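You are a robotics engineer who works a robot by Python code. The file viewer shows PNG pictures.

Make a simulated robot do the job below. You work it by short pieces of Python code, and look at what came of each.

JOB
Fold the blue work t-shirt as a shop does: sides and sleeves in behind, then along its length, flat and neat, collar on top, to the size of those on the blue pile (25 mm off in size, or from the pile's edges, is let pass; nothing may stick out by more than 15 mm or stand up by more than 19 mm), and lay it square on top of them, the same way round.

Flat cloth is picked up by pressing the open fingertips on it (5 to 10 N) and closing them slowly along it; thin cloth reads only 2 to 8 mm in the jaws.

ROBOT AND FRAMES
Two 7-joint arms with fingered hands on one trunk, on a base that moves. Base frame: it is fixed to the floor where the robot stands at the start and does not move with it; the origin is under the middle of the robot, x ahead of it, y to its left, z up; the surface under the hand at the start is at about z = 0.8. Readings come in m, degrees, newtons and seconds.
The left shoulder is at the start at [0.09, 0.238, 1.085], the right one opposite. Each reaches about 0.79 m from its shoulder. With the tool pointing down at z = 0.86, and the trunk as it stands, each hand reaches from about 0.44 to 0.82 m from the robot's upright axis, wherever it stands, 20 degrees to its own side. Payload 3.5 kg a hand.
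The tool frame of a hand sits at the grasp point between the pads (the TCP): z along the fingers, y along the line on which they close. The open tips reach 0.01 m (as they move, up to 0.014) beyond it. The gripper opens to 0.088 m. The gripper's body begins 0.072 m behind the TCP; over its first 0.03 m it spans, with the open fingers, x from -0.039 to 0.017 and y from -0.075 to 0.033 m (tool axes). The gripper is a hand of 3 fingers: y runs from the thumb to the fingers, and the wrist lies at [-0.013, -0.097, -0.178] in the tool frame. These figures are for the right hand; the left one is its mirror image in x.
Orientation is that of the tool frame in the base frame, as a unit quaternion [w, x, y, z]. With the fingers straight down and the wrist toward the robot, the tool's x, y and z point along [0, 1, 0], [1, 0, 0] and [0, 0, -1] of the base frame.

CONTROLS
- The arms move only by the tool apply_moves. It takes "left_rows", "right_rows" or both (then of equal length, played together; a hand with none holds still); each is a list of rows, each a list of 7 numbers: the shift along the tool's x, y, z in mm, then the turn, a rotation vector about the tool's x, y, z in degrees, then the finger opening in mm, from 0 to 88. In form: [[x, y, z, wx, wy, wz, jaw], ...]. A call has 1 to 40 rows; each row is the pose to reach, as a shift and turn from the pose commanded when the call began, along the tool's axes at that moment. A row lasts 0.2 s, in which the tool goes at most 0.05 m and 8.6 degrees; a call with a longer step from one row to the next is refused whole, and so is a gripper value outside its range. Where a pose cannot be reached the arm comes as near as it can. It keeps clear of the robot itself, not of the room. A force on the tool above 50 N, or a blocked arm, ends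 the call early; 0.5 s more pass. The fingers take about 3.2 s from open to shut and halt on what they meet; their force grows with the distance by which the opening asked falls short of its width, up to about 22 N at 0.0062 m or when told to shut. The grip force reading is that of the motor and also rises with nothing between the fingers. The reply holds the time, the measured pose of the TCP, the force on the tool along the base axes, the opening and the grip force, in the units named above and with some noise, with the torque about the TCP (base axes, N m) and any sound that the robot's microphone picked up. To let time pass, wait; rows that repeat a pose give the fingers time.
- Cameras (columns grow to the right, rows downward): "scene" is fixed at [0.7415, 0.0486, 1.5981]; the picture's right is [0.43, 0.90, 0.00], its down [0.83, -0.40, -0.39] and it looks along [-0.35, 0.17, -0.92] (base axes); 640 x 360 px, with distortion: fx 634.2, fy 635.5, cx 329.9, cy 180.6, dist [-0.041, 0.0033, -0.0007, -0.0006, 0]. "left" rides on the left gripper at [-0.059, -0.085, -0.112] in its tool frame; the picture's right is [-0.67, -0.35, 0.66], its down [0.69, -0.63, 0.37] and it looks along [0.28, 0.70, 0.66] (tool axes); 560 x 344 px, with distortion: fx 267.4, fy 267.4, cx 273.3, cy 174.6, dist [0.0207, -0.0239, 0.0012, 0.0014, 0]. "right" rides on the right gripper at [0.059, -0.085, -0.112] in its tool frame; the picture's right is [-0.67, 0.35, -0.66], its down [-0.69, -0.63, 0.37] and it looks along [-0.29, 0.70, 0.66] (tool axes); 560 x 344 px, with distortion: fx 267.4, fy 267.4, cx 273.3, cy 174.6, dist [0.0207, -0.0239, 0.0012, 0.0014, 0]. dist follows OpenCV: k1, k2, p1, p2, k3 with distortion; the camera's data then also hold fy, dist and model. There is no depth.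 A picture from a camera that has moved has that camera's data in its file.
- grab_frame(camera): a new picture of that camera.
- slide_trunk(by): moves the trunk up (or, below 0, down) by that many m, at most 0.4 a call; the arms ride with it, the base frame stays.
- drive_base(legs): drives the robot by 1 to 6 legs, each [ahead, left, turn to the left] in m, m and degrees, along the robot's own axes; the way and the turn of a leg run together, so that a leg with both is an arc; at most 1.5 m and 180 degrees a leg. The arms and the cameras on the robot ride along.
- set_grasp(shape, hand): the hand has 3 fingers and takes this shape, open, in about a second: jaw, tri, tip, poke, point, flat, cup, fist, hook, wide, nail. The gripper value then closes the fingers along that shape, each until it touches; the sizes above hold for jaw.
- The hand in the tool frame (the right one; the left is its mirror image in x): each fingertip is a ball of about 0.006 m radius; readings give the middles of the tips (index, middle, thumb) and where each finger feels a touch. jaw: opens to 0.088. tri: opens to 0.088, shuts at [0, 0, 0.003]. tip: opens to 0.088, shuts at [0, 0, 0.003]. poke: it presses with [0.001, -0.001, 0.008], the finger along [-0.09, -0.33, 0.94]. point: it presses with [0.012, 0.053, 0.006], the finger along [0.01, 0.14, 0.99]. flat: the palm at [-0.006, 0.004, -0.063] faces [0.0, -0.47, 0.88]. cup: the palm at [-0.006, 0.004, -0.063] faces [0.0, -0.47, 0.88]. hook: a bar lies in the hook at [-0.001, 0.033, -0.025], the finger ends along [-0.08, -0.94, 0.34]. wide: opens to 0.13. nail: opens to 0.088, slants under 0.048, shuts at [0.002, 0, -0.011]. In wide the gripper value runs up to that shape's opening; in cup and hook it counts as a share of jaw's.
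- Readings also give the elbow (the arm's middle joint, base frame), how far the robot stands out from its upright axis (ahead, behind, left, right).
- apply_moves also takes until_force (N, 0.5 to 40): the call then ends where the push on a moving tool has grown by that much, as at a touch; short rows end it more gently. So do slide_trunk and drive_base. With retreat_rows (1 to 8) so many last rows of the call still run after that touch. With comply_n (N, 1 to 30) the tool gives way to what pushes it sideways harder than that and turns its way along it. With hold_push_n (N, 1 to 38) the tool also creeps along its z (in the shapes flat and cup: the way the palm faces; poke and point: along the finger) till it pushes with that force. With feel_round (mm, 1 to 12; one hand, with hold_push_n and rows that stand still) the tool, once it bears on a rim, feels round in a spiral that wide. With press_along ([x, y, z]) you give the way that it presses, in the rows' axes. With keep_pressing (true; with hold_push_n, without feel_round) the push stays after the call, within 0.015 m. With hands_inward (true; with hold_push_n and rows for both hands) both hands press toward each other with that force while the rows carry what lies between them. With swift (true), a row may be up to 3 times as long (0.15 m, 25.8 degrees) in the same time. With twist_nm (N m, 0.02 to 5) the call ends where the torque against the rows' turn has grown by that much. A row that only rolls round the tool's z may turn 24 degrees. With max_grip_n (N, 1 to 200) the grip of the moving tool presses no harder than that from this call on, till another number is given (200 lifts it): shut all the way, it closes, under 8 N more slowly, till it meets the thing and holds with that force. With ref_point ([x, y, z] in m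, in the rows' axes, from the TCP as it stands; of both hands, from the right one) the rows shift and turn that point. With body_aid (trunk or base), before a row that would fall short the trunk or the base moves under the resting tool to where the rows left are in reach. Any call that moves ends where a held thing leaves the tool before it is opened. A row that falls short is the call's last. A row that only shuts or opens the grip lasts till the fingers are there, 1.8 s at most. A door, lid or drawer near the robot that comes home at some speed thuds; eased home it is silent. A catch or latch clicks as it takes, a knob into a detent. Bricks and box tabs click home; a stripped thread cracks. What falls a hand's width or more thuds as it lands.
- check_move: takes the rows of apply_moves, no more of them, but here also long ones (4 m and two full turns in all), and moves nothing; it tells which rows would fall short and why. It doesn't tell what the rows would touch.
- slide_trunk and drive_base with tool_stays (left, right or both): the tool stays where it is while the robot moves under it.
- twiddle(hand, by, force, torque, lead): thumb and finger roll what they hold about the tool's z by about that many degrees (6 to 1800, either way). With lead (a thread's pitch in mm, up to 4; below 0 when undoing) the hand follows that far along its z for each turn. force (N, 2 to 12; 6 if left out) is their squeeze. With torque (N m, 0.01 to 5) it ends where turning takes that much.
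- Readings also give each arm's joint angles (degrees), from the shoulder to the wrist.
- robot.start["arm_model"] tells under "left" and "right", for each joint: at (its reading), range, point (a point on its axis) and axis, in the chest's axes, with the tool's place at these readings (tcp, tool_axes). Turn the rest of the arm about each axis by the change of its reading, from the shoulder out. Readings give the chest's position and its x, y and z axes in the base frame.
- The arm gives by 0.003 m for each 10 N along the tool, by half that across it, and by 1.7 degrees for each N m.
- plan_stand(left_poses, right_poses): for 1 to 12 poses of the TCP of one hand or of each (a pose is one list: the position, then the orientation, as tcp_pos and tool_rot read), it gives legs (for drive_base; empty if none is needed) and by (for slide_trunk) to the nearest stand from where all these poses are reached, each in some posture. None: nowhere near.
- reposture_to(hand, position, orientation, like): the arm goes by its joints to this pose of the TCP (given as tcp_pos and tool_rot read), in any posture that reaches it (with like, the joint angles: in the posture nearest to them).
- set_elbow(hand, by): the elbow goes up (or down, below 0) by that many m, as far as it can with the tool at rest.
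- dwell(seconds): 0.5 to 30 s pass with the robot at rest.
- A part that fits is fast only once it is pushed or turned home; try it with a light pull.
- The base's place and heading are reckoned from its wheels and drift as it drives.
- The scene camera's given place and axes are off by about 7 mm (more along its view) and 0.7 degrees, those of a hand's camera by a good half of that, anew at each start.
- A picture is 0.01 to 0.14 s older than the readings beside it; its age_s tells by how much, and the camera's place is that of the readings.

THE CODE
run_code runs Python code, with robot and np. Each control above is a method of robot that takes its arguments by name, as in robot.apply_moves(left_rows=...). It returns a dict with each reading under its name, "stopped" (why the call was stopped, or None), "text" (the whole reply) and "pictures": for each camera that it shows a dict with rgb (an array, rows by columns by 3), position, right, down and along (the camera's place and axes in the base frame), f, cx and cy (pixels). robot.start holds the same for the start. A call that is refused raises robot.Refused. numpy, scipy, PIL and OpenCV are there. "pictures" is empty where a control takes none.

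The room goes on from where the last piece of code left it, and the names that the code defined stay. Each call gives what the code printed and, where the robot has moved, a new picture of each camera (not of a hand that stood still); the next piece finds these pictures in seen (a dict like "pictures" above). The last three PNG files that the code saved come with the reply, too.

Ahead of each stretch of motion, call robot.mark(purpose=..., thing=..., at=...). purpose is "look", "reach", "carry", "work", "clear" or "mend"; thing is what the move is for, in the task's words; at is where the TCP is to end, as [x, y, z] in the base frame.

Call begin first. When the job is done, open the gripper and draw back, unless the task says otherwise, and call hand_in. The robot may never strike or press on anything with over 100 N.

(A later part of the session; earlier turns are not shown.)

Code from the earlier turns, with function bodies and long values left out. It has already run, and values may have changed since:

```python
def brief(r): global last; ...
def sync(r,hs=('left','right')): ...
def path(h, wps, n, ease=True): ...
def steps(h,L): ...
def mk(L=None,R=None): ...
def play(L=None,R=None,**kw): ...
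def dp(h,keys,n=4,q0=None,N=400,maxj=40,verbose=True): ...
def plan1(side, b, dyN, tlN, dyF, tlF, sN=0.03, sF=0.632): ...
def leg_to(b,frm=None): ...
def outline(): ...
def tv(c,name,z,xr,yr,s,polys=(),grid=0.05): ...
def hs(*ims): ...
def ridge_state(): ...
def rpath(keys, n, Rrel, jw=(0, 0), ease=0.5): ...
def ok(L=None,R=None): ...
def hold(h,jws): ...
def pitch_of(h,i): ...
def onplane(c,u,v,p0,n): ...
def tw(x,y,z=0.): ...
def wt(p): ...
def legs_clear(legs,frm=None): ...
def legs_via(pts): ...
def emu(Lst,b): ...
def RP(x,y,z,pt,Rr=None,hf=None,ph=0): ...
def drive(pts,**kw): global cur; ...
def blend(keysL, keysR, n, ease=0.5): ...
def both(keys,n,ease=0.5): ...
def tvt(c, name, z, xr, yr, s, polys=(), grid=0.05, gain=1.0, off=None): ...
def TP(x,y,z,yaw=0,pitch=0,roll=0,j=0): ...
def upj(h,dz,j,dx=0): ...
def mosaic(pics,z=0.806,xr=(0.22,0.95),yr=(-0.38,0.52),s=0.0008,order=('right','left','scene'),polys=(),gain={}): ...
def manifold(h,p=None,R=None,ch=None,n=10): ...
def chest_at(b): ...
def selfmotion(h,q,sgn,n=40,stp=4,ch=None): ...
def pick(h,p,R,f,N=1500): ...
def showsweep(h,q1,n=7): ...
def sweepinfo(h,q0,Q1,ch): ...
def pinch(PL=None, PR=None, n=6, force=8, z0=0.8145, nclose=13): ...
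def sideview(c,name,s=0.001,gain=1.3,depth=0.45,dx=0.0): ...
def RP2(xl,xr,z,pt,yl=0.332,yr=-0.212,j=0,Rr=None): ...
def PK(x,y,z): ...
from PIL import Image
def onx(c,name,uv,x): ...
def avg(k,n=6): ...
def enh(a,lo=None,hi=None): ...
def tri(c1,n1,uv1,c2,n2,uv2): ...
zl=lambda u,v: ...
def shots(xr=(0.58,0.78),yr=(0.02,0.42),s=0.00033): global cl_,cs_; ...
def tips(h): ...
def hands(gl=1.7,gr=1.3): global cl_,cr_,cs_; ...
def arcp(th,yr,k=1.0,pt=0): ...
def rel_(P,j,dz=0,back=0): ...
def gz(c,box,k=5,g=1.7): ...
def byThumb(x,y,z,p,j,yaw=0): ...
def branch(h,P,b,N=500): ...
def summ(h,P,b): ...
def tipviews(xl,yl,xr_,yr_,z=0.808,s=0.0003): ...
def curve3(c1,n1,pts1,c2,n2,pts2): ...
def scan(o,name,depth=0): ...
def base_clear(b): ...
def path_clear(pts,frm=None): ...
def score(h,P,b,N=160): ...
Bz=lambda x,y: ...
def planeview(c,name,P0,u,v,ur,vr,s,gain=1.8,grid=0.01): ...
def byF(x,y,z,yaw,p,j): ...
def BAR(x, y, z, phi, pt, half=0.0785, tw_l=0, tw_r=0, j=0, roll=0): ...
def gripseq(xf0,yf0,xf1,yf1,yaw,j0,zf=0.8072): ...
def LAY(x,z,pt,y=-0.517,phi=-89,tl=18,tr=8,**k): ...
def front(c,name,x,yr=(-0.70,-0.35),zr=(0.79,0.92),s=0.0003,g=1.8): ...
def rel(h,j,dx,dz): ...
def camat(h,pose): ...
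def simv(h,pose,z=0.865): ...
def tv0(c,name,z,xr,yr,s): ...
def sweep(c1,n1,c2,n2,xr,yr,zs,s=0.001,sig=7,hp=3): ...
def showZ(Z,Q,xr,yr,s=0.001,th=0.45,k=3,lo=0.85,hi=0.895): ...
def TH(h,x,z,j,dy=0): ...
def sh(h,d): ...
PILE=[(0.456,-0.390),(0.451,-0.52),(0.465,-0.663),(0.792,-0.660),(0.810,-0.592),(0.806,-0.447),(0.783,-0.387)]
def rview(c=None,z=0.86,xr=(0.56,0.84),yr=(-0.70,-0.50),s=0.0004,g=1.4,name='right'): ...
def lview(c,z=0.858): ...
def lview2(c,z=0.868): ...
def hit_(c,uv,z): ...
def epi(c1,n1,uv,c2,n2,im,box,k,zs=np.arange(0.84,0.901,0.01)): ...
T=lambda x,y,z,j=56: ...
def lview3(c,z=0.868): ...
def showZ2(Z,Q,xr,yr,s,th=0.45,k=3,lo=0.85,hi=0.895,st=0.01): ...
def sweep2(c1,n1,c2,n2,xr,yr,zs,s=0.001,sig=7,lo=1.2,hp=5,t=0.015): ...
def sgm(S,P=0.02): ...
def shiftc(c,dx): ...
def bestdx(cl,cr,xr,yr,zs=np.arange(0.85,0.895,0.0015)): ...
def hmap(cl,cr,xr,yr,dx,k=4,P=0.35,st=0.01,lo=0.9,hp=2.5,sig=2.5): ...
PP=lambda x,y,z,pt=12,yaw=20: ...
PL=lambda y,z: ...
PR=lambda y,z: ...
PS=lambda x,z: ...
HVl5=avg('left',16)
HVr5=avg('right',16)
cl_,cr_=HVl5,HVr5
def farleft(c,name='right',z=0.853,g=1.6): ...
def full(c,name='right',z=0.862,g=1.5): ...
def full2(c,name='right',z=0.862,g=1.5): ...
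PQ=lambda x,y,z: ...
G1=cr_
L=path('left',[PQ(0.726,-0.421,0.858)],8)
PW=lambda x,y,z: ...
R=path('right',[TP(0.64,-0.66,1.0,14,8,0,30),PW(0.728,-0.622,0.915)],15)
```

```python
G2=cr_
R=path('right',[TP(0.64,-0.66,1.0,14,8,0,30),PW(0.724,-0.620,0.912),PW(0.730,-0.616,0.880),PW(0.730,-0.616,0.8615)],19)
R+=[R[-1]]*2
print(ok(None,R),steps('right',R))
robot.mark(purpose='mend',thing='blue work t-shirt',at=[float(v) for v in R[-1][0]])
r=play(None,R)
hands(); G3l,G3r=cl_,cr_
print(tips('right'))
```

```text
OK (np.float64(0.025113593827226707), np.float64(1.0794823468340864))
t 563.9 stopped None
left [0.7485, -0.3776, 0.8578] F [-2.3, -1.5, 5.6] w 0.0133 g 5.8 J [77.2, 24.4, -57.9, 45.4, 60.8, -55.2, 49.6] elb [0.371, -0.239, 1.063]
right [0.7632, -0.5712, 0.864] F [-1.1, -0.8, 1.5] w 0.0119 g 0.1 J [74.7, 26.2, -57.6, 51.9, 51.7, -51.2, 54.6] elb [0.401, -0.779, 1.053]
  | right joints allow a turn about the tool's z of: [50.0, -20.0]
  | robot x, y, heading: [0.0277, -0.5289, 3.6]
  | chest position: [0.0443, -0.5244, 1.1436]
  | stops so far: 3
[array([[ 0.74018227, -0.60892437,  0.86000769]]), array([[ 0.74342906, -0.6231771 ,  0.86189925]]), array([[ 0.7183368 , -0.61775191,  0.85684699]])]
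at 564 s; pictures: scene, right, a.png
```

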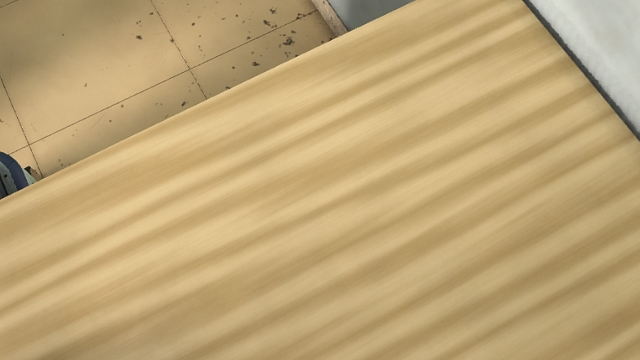

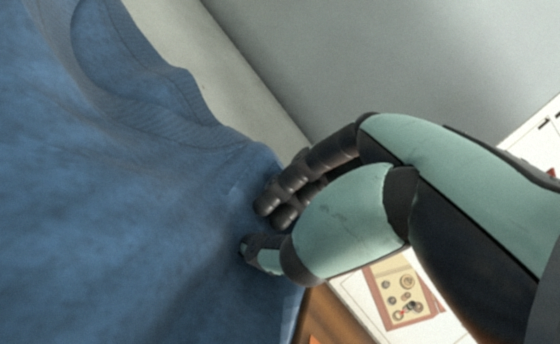

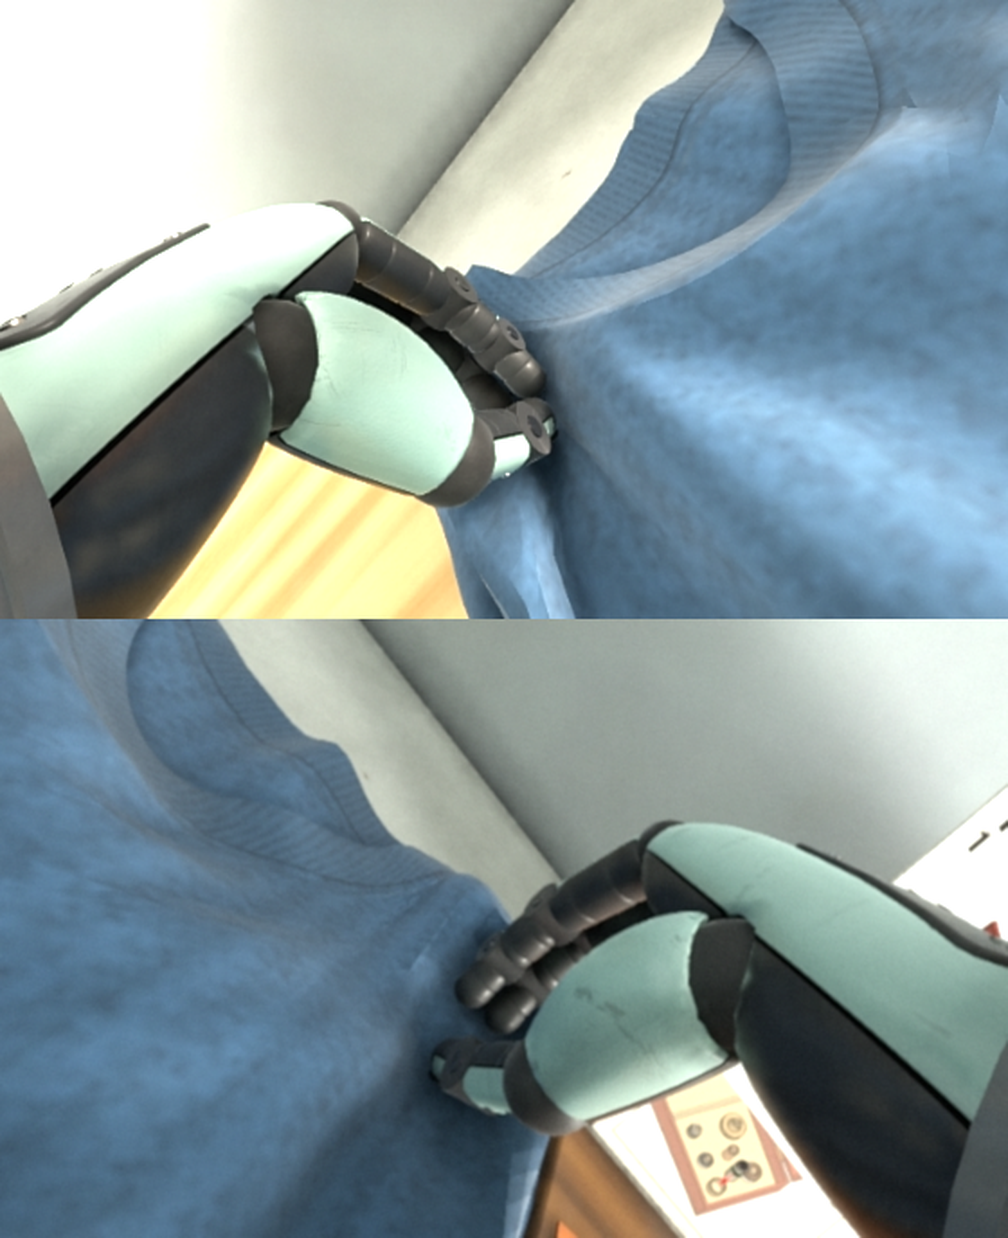

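```python
R=path('right',[PW(0.731,-0.618,0.8592),PW(0.738,-0.642,0.8592)],9)
L=path('left',[PQ(0.743,-0.421,0.8575)],9)
print(ok(L,R),steps('right',R))
robot.mark(purpose='mend',thing='blue work t-shirt',at=[float(v) for v in R[-1][0]])
r=play(L,R)
hands()
def far2(c,name,z=0.864,g=1.7): return tvt(c,name,z,(0.62,0.84),(-0.70,-0.36),0.0004,polys=[PILE],gain=g,grid=0.02)
Image.fromarray(np.vstack([np.hstack([far2(G3l,'left'),far2(G3r,'right')]),np.hstack([far2(cl_,'left'),far2(cr_,'right')])])).save('/tmp/c.png')
```

```text
OK (np.float64(0.003941843773883844), np.float64(0.0))
t 566.6 stopped None
left [0.7665, -0.3765, 0.8571] F [-2.4, 0.7, 5.1] w 0.0099 g 0.2 J [80.7, 18.5, -56.5, 30.8, 64.3, -49.9, 38.9] elb [0.378, -0.274, 1.072]
right [0.7725, -0.5962, 0.8621] F [0.5, 0.5, 0.5] w 0.0071 g 0.7 J [74.2, 27.9, -56.9, 49.9, 54.2, -48.5, 49.4] elb [0.4, -0.789, 1.054]
  | left joints allow a turn about the tool's z of: [10.0, -20.0]
  | right joints allow a turn about the tool's z of: [50.0, -10.0]
  | robot x, y, heading: [0.0278, -0.5289, 3.6]
  | chest position: [0.0441, -0.5243, 1.1436]
  | stops so far: 3
at 567 s; pictures: scene, right, left, a.png, c.png
```

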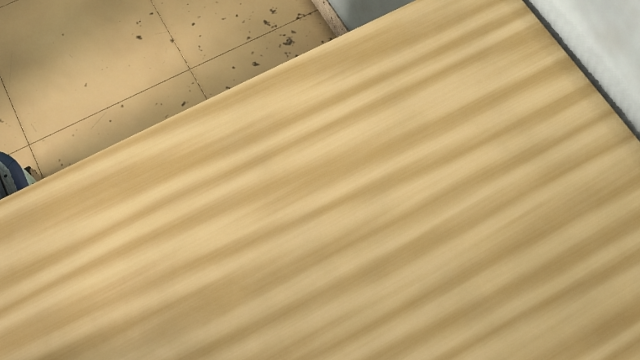

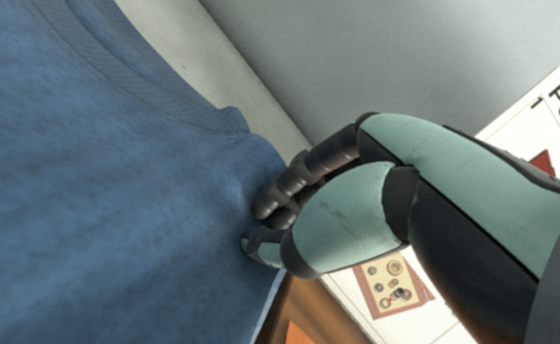

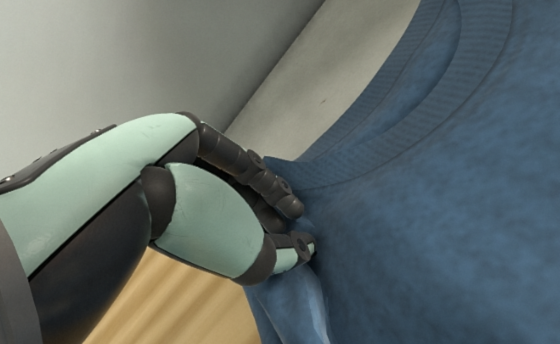

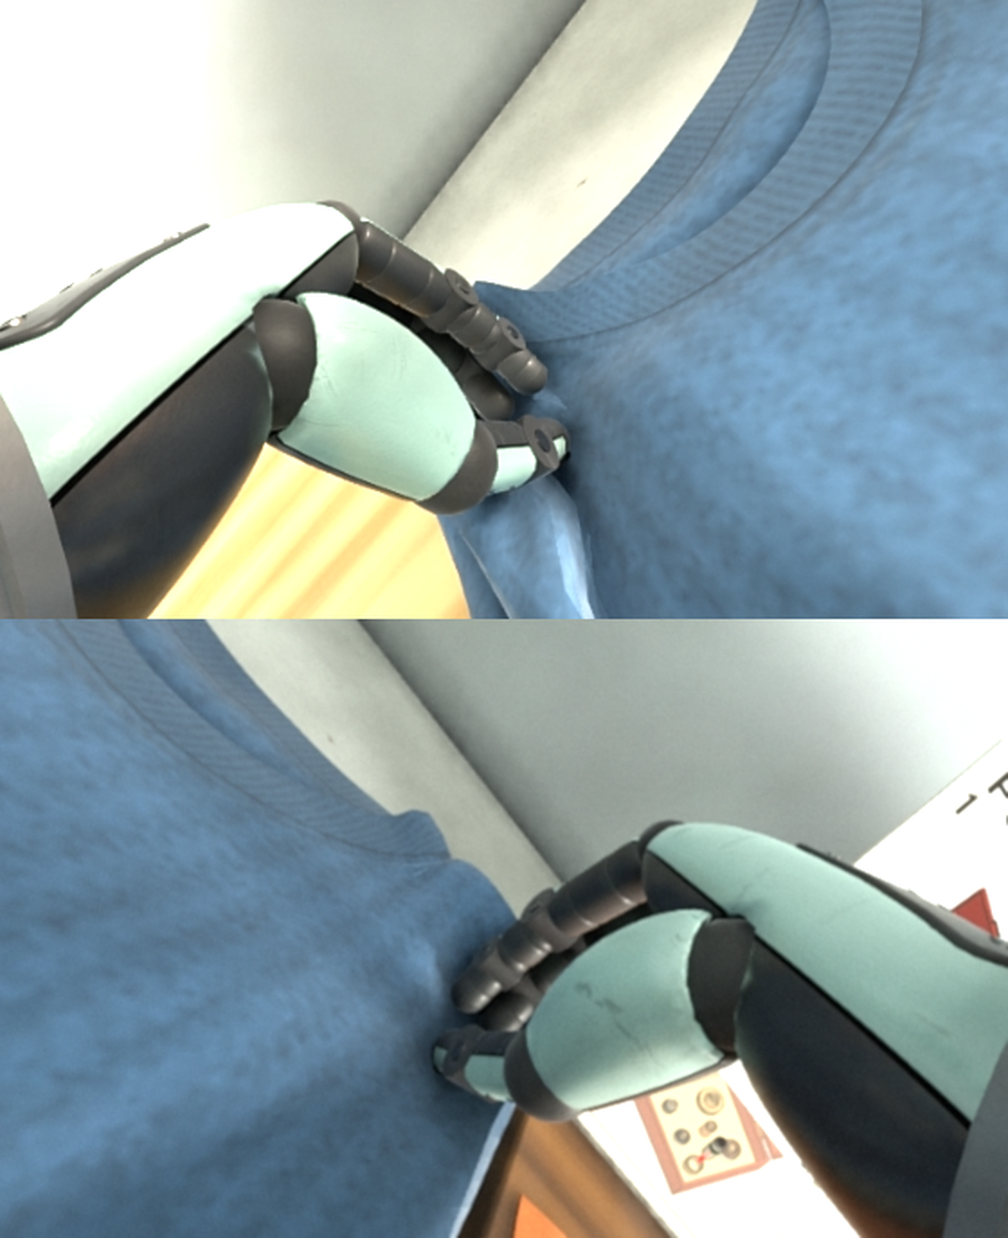

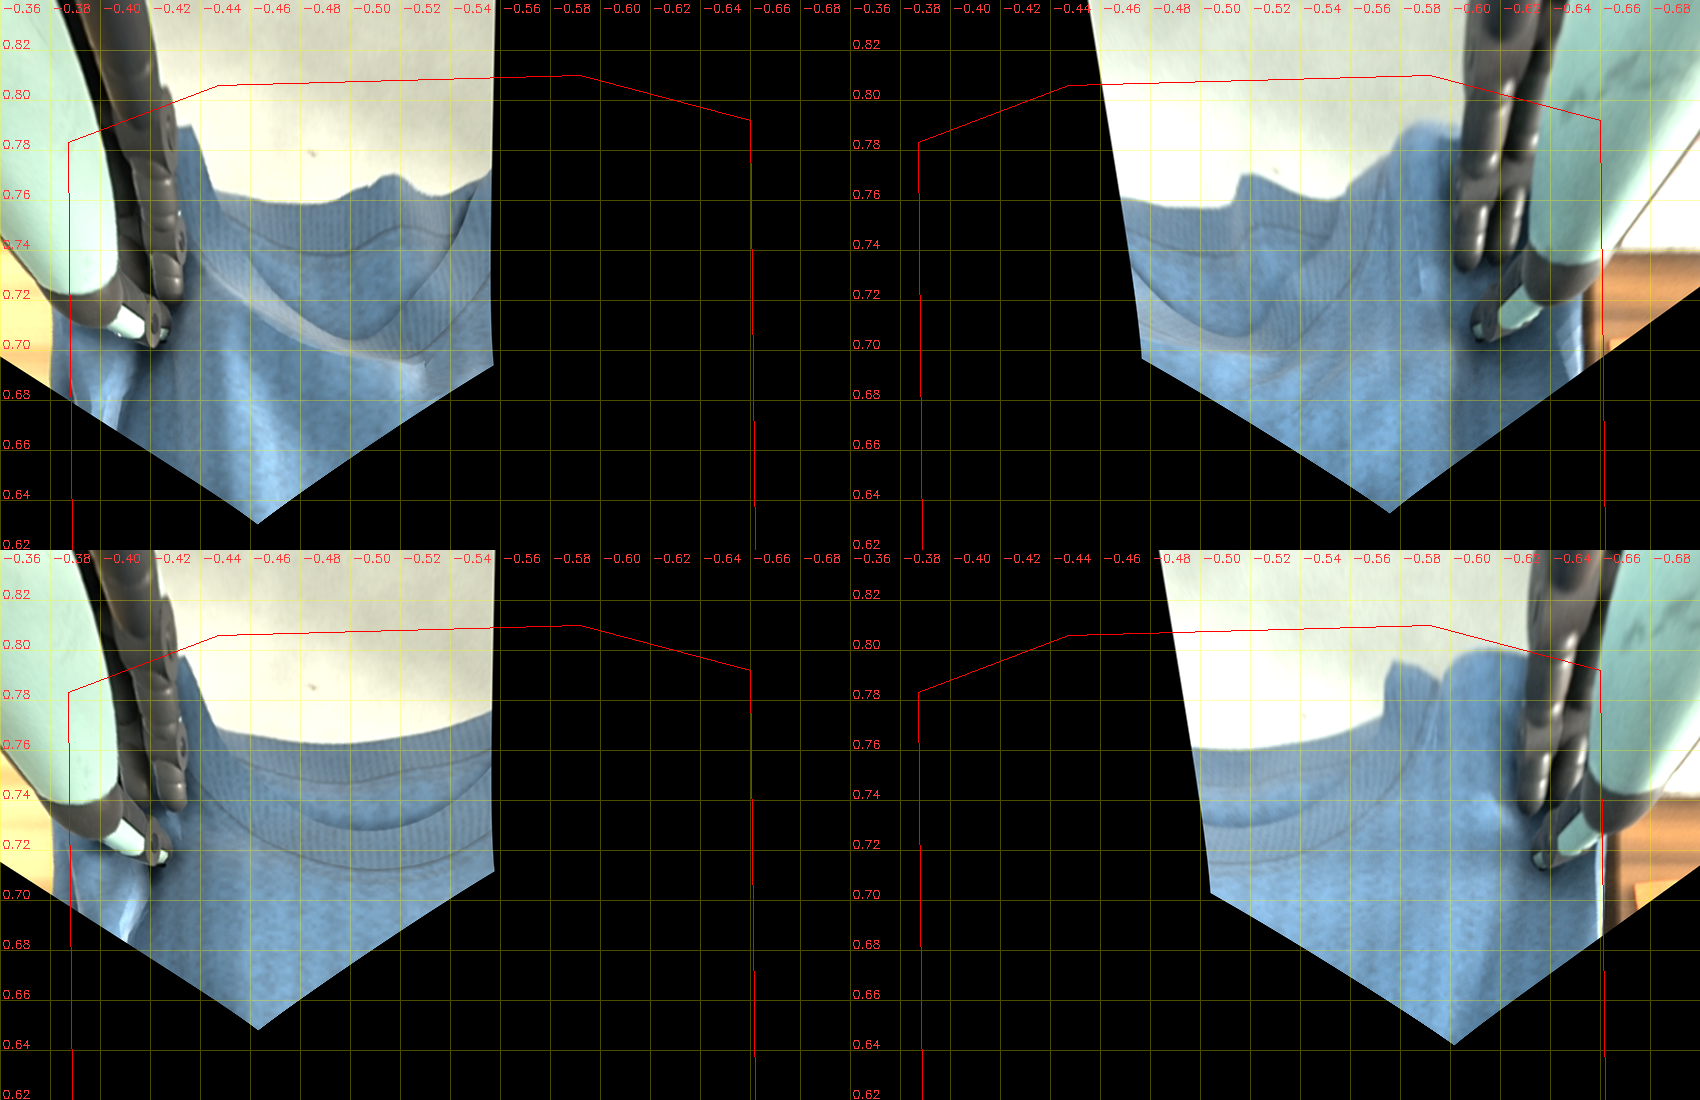

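```python
A=TP(0.52,-0.345,1.05,-19,-1,0,50); B=TP(0.52,-0.70,1.05,19,-1,0,50)
L=path('left',[PQ(0.741,-0.421,0.885),TP(0.70,-0.41,0.95,-10,4,0,18),A],17)
R=path('right',[PW(0.737,-0.642,0.888),TP(0.70,-0.65,0.95,12,8,0,18),B],17)
print(ok(L,R),steps('left',L),steps('right',R))
robot.mark(purpose='clear',thing='blue work t-shirt',at=[float(v) for v in A[0]])
r=play(L,R)
HVl6=avg('left',14); HVr6=avg('right',14); hands(); cl_,cr_=HVl6,HVr6
Image.fromarray(np.hstack([full2(cl_,'left',g=1.6),full2(cr_)])).save('/tmp/c.png')
dx=bestdx(cl_,cr_,(0.52,0.72),(-0.60,-0.45)); print(dx)
im,Z,Q=hmap(cl_,cr_,(0.45,0.82),(-0.69,-0.36),dx,k=4,lo=1.1,hp=3,sig=3)
Image.fromarray(im).save('/tmp/b.png')
```

```text
OK (np.float64(0.02266183332407484), np.float64(1.0976097202576214)) (np.float64(0.02213508593235487), np.float64(1.2553413641456501))
t 570.5 stopped None
left [0.538, -0.314, 1.0493] F [-2.5, -1.6, 3.7] w 0.0493 g 0.1 J [77.4, 68.2, -47.7, 113.6, 99.4, -92.4, 71.1] elb [0.281, -0.054, 1.161]
right [0.5576, -0.6682, 1.0508] F [0.2, -1.1, 0.0] w 0.049 g 0.0 J [78.3, 69.1, -49.0, 114.6, 99.0, -91.0, 72.2] elb [0.336, -0.962, 1.166]
  | left joints allow a turn about the tool's z of: [100.0, -110.0]
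  | right joints allow a turn about the tool's z of: [110.0, -100.0]
  | robot x, y, heading: [0.0277, -0.5289, 3.6]
  | chest position: [0.0441, -0.5243, 1.1433]
  | stops so far: 3
[0.556 0.624 0.714 0.76  0.726 0.656 0.592 0.555 0.54  0.527 0.511]
-0.002
at 571 s; pictures: scene, right, left, a.png, c.png, b.png
```

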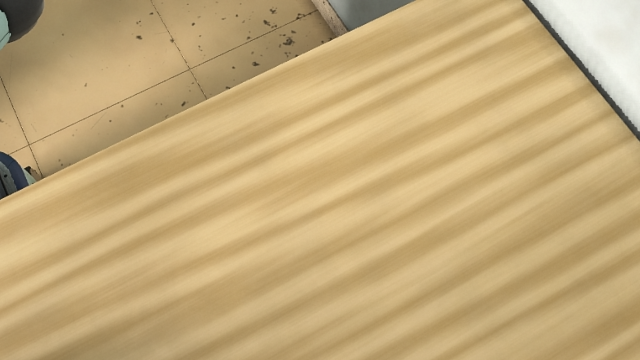

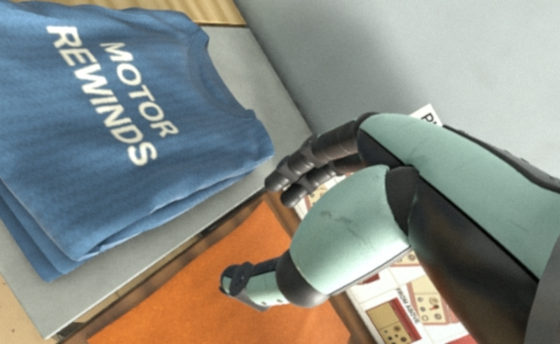

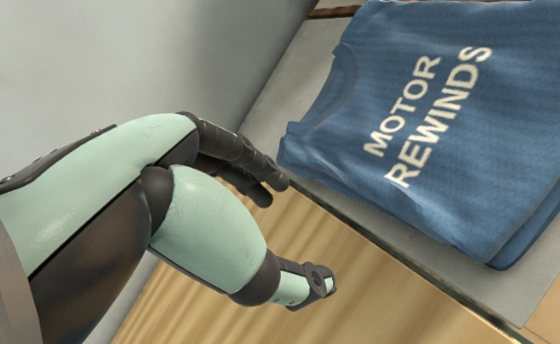

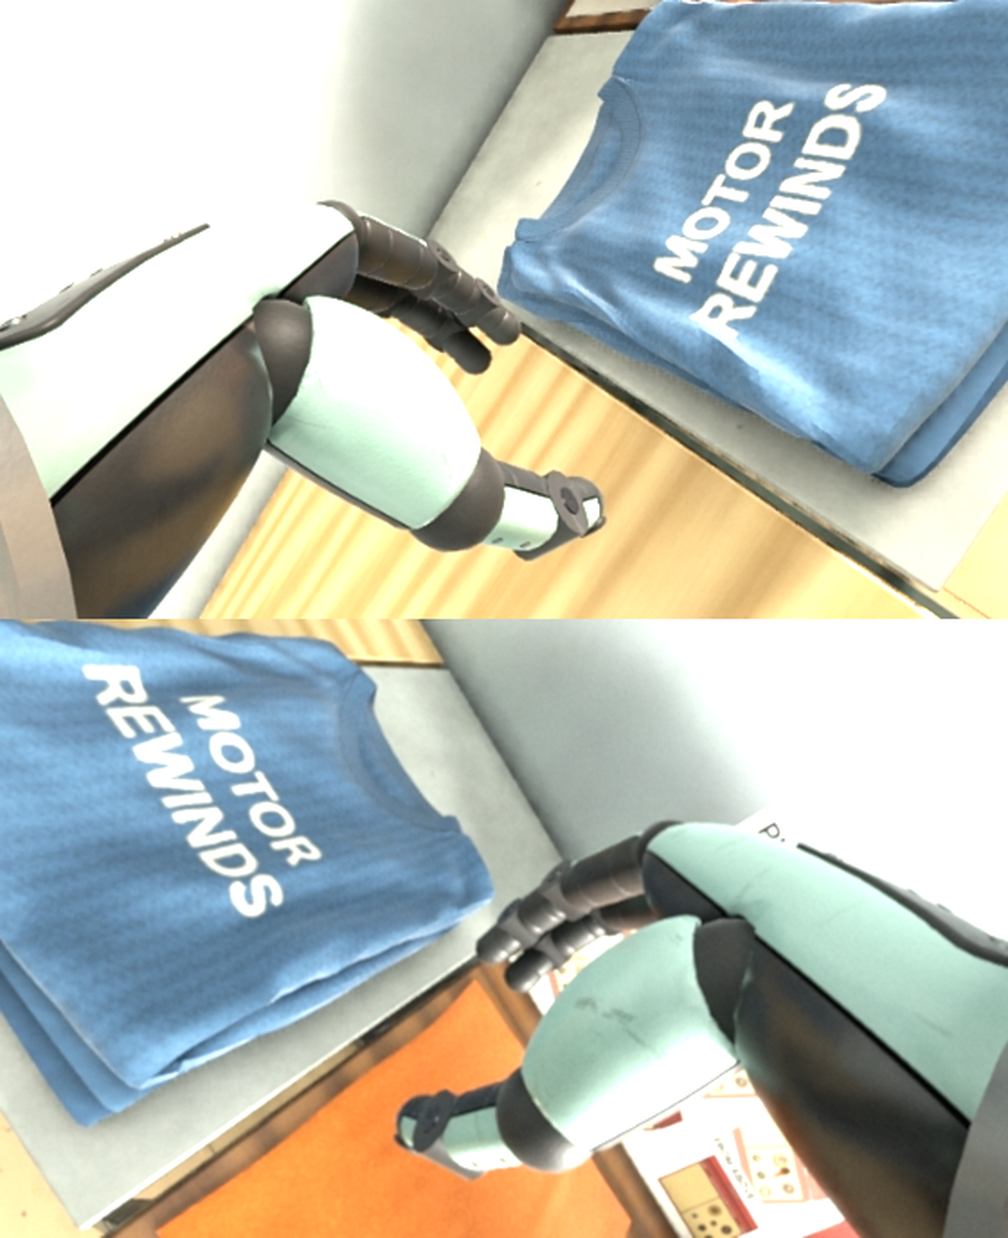

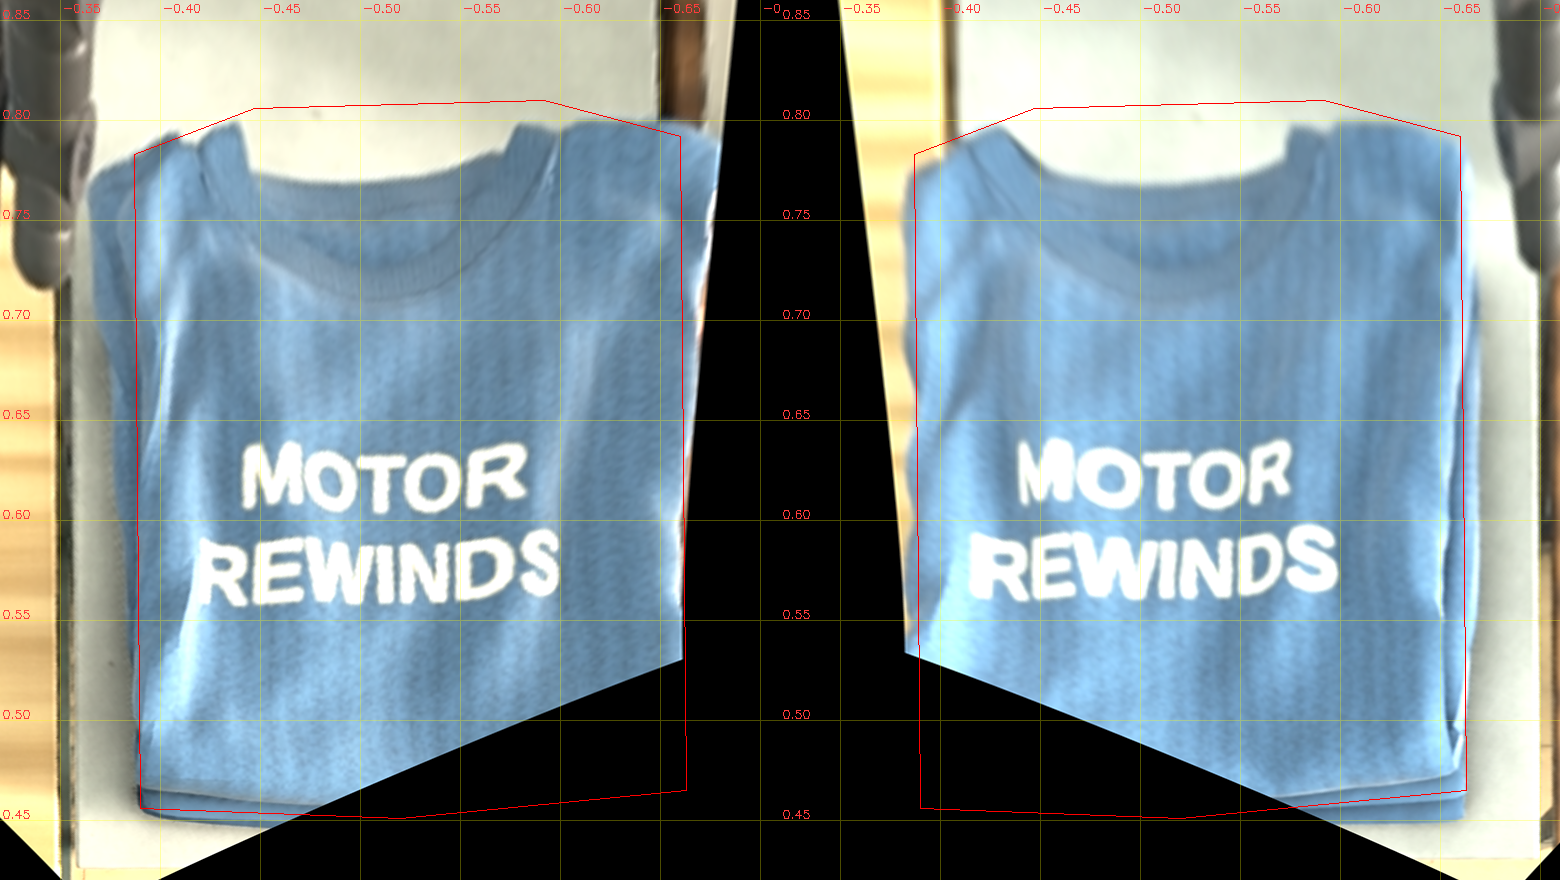

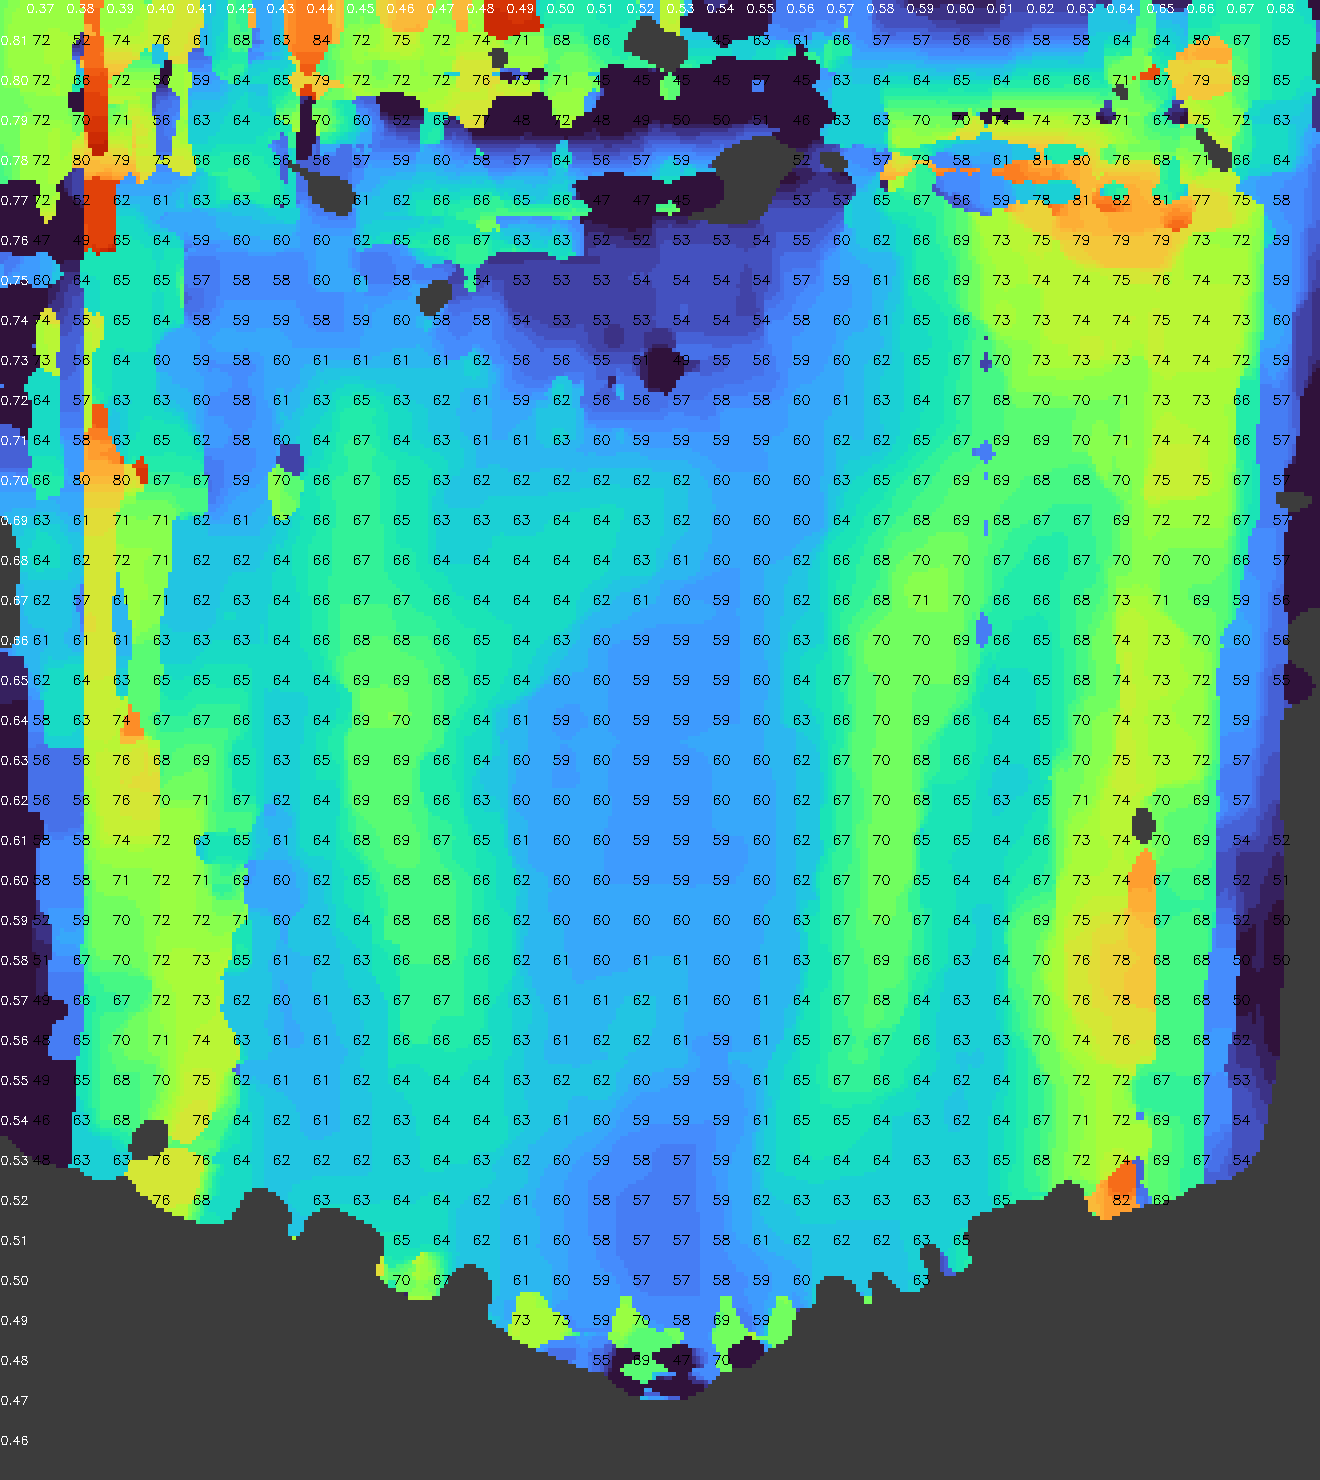

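```python
def lside(c,name,z,g): return tvt(c,name,z,(0.56,0.83),(-0.47,-0.34),0.0003,polys=[PILE],gain=g,grid=0.01)
Image.fromarray(np.hstack([lside(HVl5,'left',0.853,1.7),lside(HVl6,'left',0.853,1.7),lside(HVr5,'right',0.853,1.5),lside(HVr6,'right',0.853,1.5)])).save('/tmp/b.png')
c=HVl6['rgb'][100:290,260:530]
Image.fromarray(np.clip(c*1.9,0,255).astype(np.uint8)).resize((1350,950),Image.LANCZOS).save('/tmp/c.png')
```

```text
at 571 s; pictures: b.png, c.png
```

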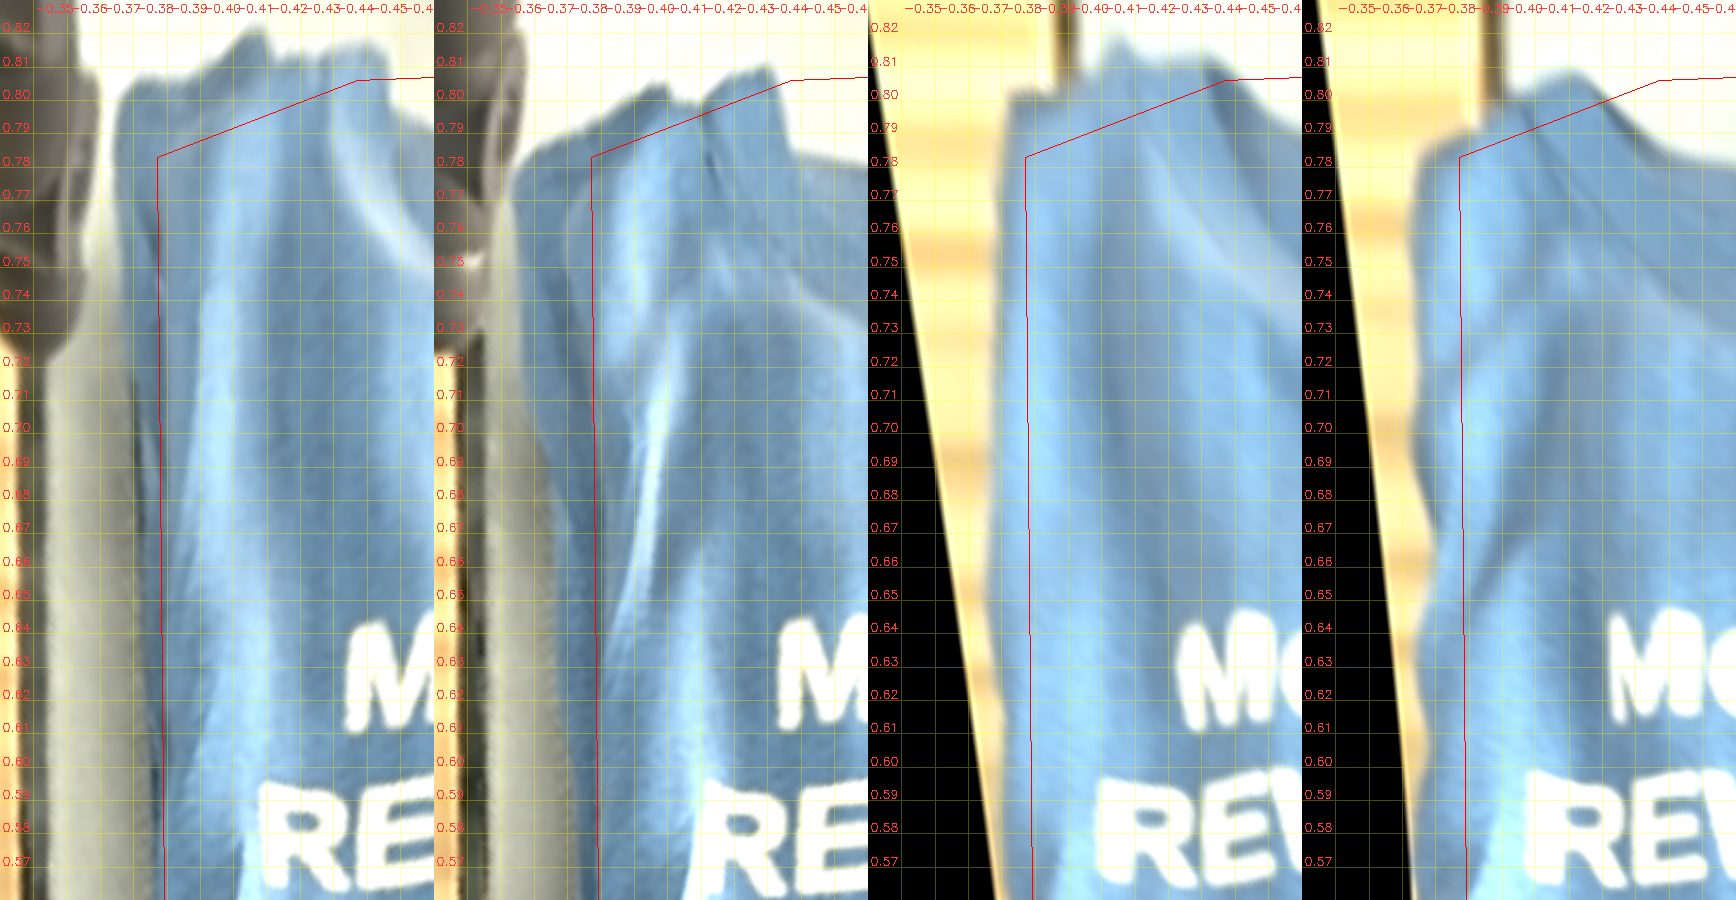

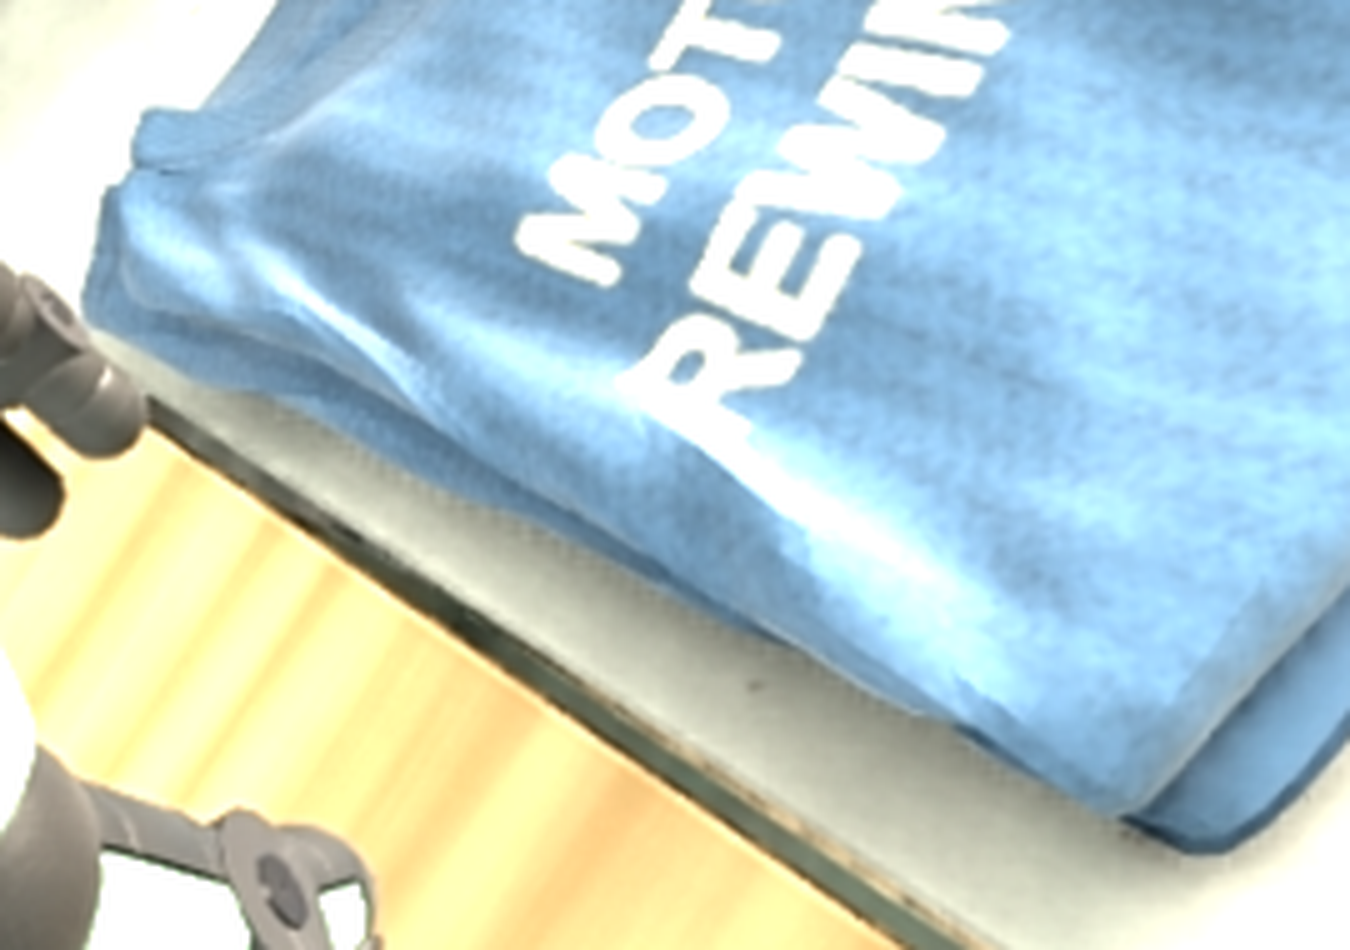

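```python
Ydeg,Pdeg=-50,42
TL=lambda x,y,z,j=38,p=Pdeg,yw=Ydeg: byThumb(x,y,z,p,j,yw)
L=path('left',[TP(0.66,-0.33,0.96,-36,24,0,44),TL(0.737,-0.345,0.880,42)],14)
L+=[TL(0.742,-0.381,0.856),TL(0.744,-0.40,0.855),TL(0.745,-0.428,0.852)]
print(robot.check_move(**mk(L,None))['text'])
```

```text
left hand would fall short: row 14, 15, 16, 17 (row 14: the arm is stretched; short by 0.007 m and 1.0 degrees; the last pose is in reach with the trunk moved by -0.1 m; with body_aid the robot looks for a place from which the rows are in reach)
left fingertips at the last pose, as now bent (base frame): [[0.793, -0.417, 0.889], [0.804, -0.407, 0.889], [0.765, -0.381, 0.848]]
at 571 s; pictures: scene
```

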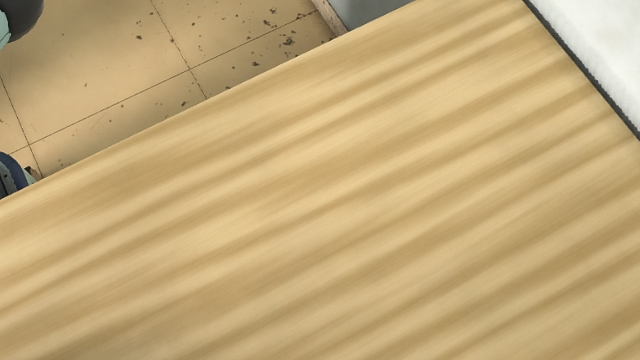

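```python
chA=(np.array([0.0626,-0.5235,1.0897]),np.array([[0.9749,0.062,-0.2138],[-0.0634,0.998,0.0004],[0.2134,0.0131,0.9769]]).T)
for P in [TL(0.737,-0.345,0.880,42),TL(0.744,-0.40,0.855),TL(0.745,-0.428,0.852),TL(0.755,-0.428,0.852)]:
    print(wt(P[0]).round(3)); manifold('left',P[0],P[1],chA,n=4)
```

```text
[ 0.749 -0.359  0.901]
   [ 103.   37. -146.   42.  -82.  -61. -109.] [ 0.4  -0.2   1.11] 1
   [  86.   46.  -88.   43. -151.  -42.  -96.] [ 0.37 -0.15  1.05] 13
   [ 73.  41. -47.  43. 157. -45. -72.] [ 0.36 -0.15  1.  ] 7
   [ 68.  18.  20.  42.  93. -73. -53.] [ 0.37 -0.23  0.95] 40
[ 0.755 -0.413  0.874]
   [ 100.   30. -146.   37.  -79.  -56. -111.] [ 0.4  -0.23  1.08] 1
   [  86.   37.  -90.   38. -147.  -39. -101.] [ 0.39 -0.19  1.04] 17
   [ 75.  33. -51.  38. 160. -40. -78.] [ 0.37 -0.19  0.99] 4
   [ 69.  13.  19.  37.  90. -65. -60.] [ 0.37 -0.26  0.95] 35
[ 0.756 -0.441  0.871]
   [ 101.   26. -146.   37.  -77.  -54. -113.] [ 0.41 -0.25  1.08] 1
   [  87.   34.  -91.   37. -145.  -36. -103.] [ 0.39 -0.2   1.03] 19
   [ 76.  31. -52.  37. 159. -37. -79.] [ 0.38 -0.21  0.99] 5
   [ 70.  11.  17.  37.  89. -61. -60.] [ 0.37 -0.27  0.95] 34
[ 0.766 -0.441  0.871]
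   [  97.   24. -146.   26.  -82.  -54. -105.] [ 0.4  -0.26  1.05] 1
   [  87.   29.  -91.   27. -147.  -42.  -97.] [ 0.4  -0.23  1.03] 17
   [ 79.  26. -51.  27. 162. -43. -81.] [ 0.39 -0.23  1.  ] 2
   [ 75.  12.  17.  26.  93. -60. -67.] [ 0.38 -0.27  0.98] 24
at 571 s; pictures: none, as the robot has not moved
```

```python
pre=TL(0.737,-0.345,0.880,42)
robot.mark(purpose='mend',thing='blue work t-shirt',at=[float(v) for v in pre[0]])
r=robot.slide_trunk(by=-0.05); brief(r); sync(r)
L=path('left',[TP(0.66,-0.335,0.96,-36,22,0,44),pre],15)
tail=[TL(0.742,-0.381,0.856),TL(0.744,-0.40,0.855),TL(0.745,-0.428,0.852)]
o=ok(L+tail); print(o,steps('left',L))
if o=='OK' and r['left_elbow'][2]>0.98:
    r=play(L)
hands()
```

```text
t 571.7 stopped None
left [0.536, -0.314, 1.0009] F [-0.5, -1.9, 1.5] w 0.0496 g 0.0 J [84.8, 74.2, -52.5, 118.2, 101.0, -88.3, 73.1] elb [0.286, -0.044, 1.129]
right [0.5561, -0.6689, 1.0029] F [0.2, -1.7, 0.9] w 0.049 g 0.0 J [86.2, 74.5, -53.8, 119.0, 100.8, -88.3, 74.4] elb [0.345, -0.97, 1.134]
  | robot x, y, heading: [0.0277, -0.5289, 3.6]
  | chest position: [0.0618, -0.5231, 1.0919]
  | stops so far: 3
OK (np.float64(0.021082436947385166), np.float64(4.465327596613231))
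t 575.2 stopped None
left [0.7714, -0.316, 0.8993] F [-3.8, -1.0, 1.8] w 0.0425 g 0.1 J [67.2, 32.1, -18.2, 42.9, 125.4, -54.6, -59.0] elb [0.358, -0.175, 0.971]
right [0.5578, -0.6688, 1.0012] F [1.8, -2.2, 0.4] w 0.049 g 0.1 J [86.2, 74.5, -53.8, 119.1, 100.8, -88.4, 74.6] elb [0.345, -0.97, 1.134]
  | left joints allow a turn about the tool's z of: [10.0, -20.0]
  | robot x, y, heading: [0.0277, -0.5289, 3.6]
  | chest position: [0.0641, -0.5234, 1.0916]
  | stops so far: 3
at 575 s; pictures: scene, right, left, a.png
```

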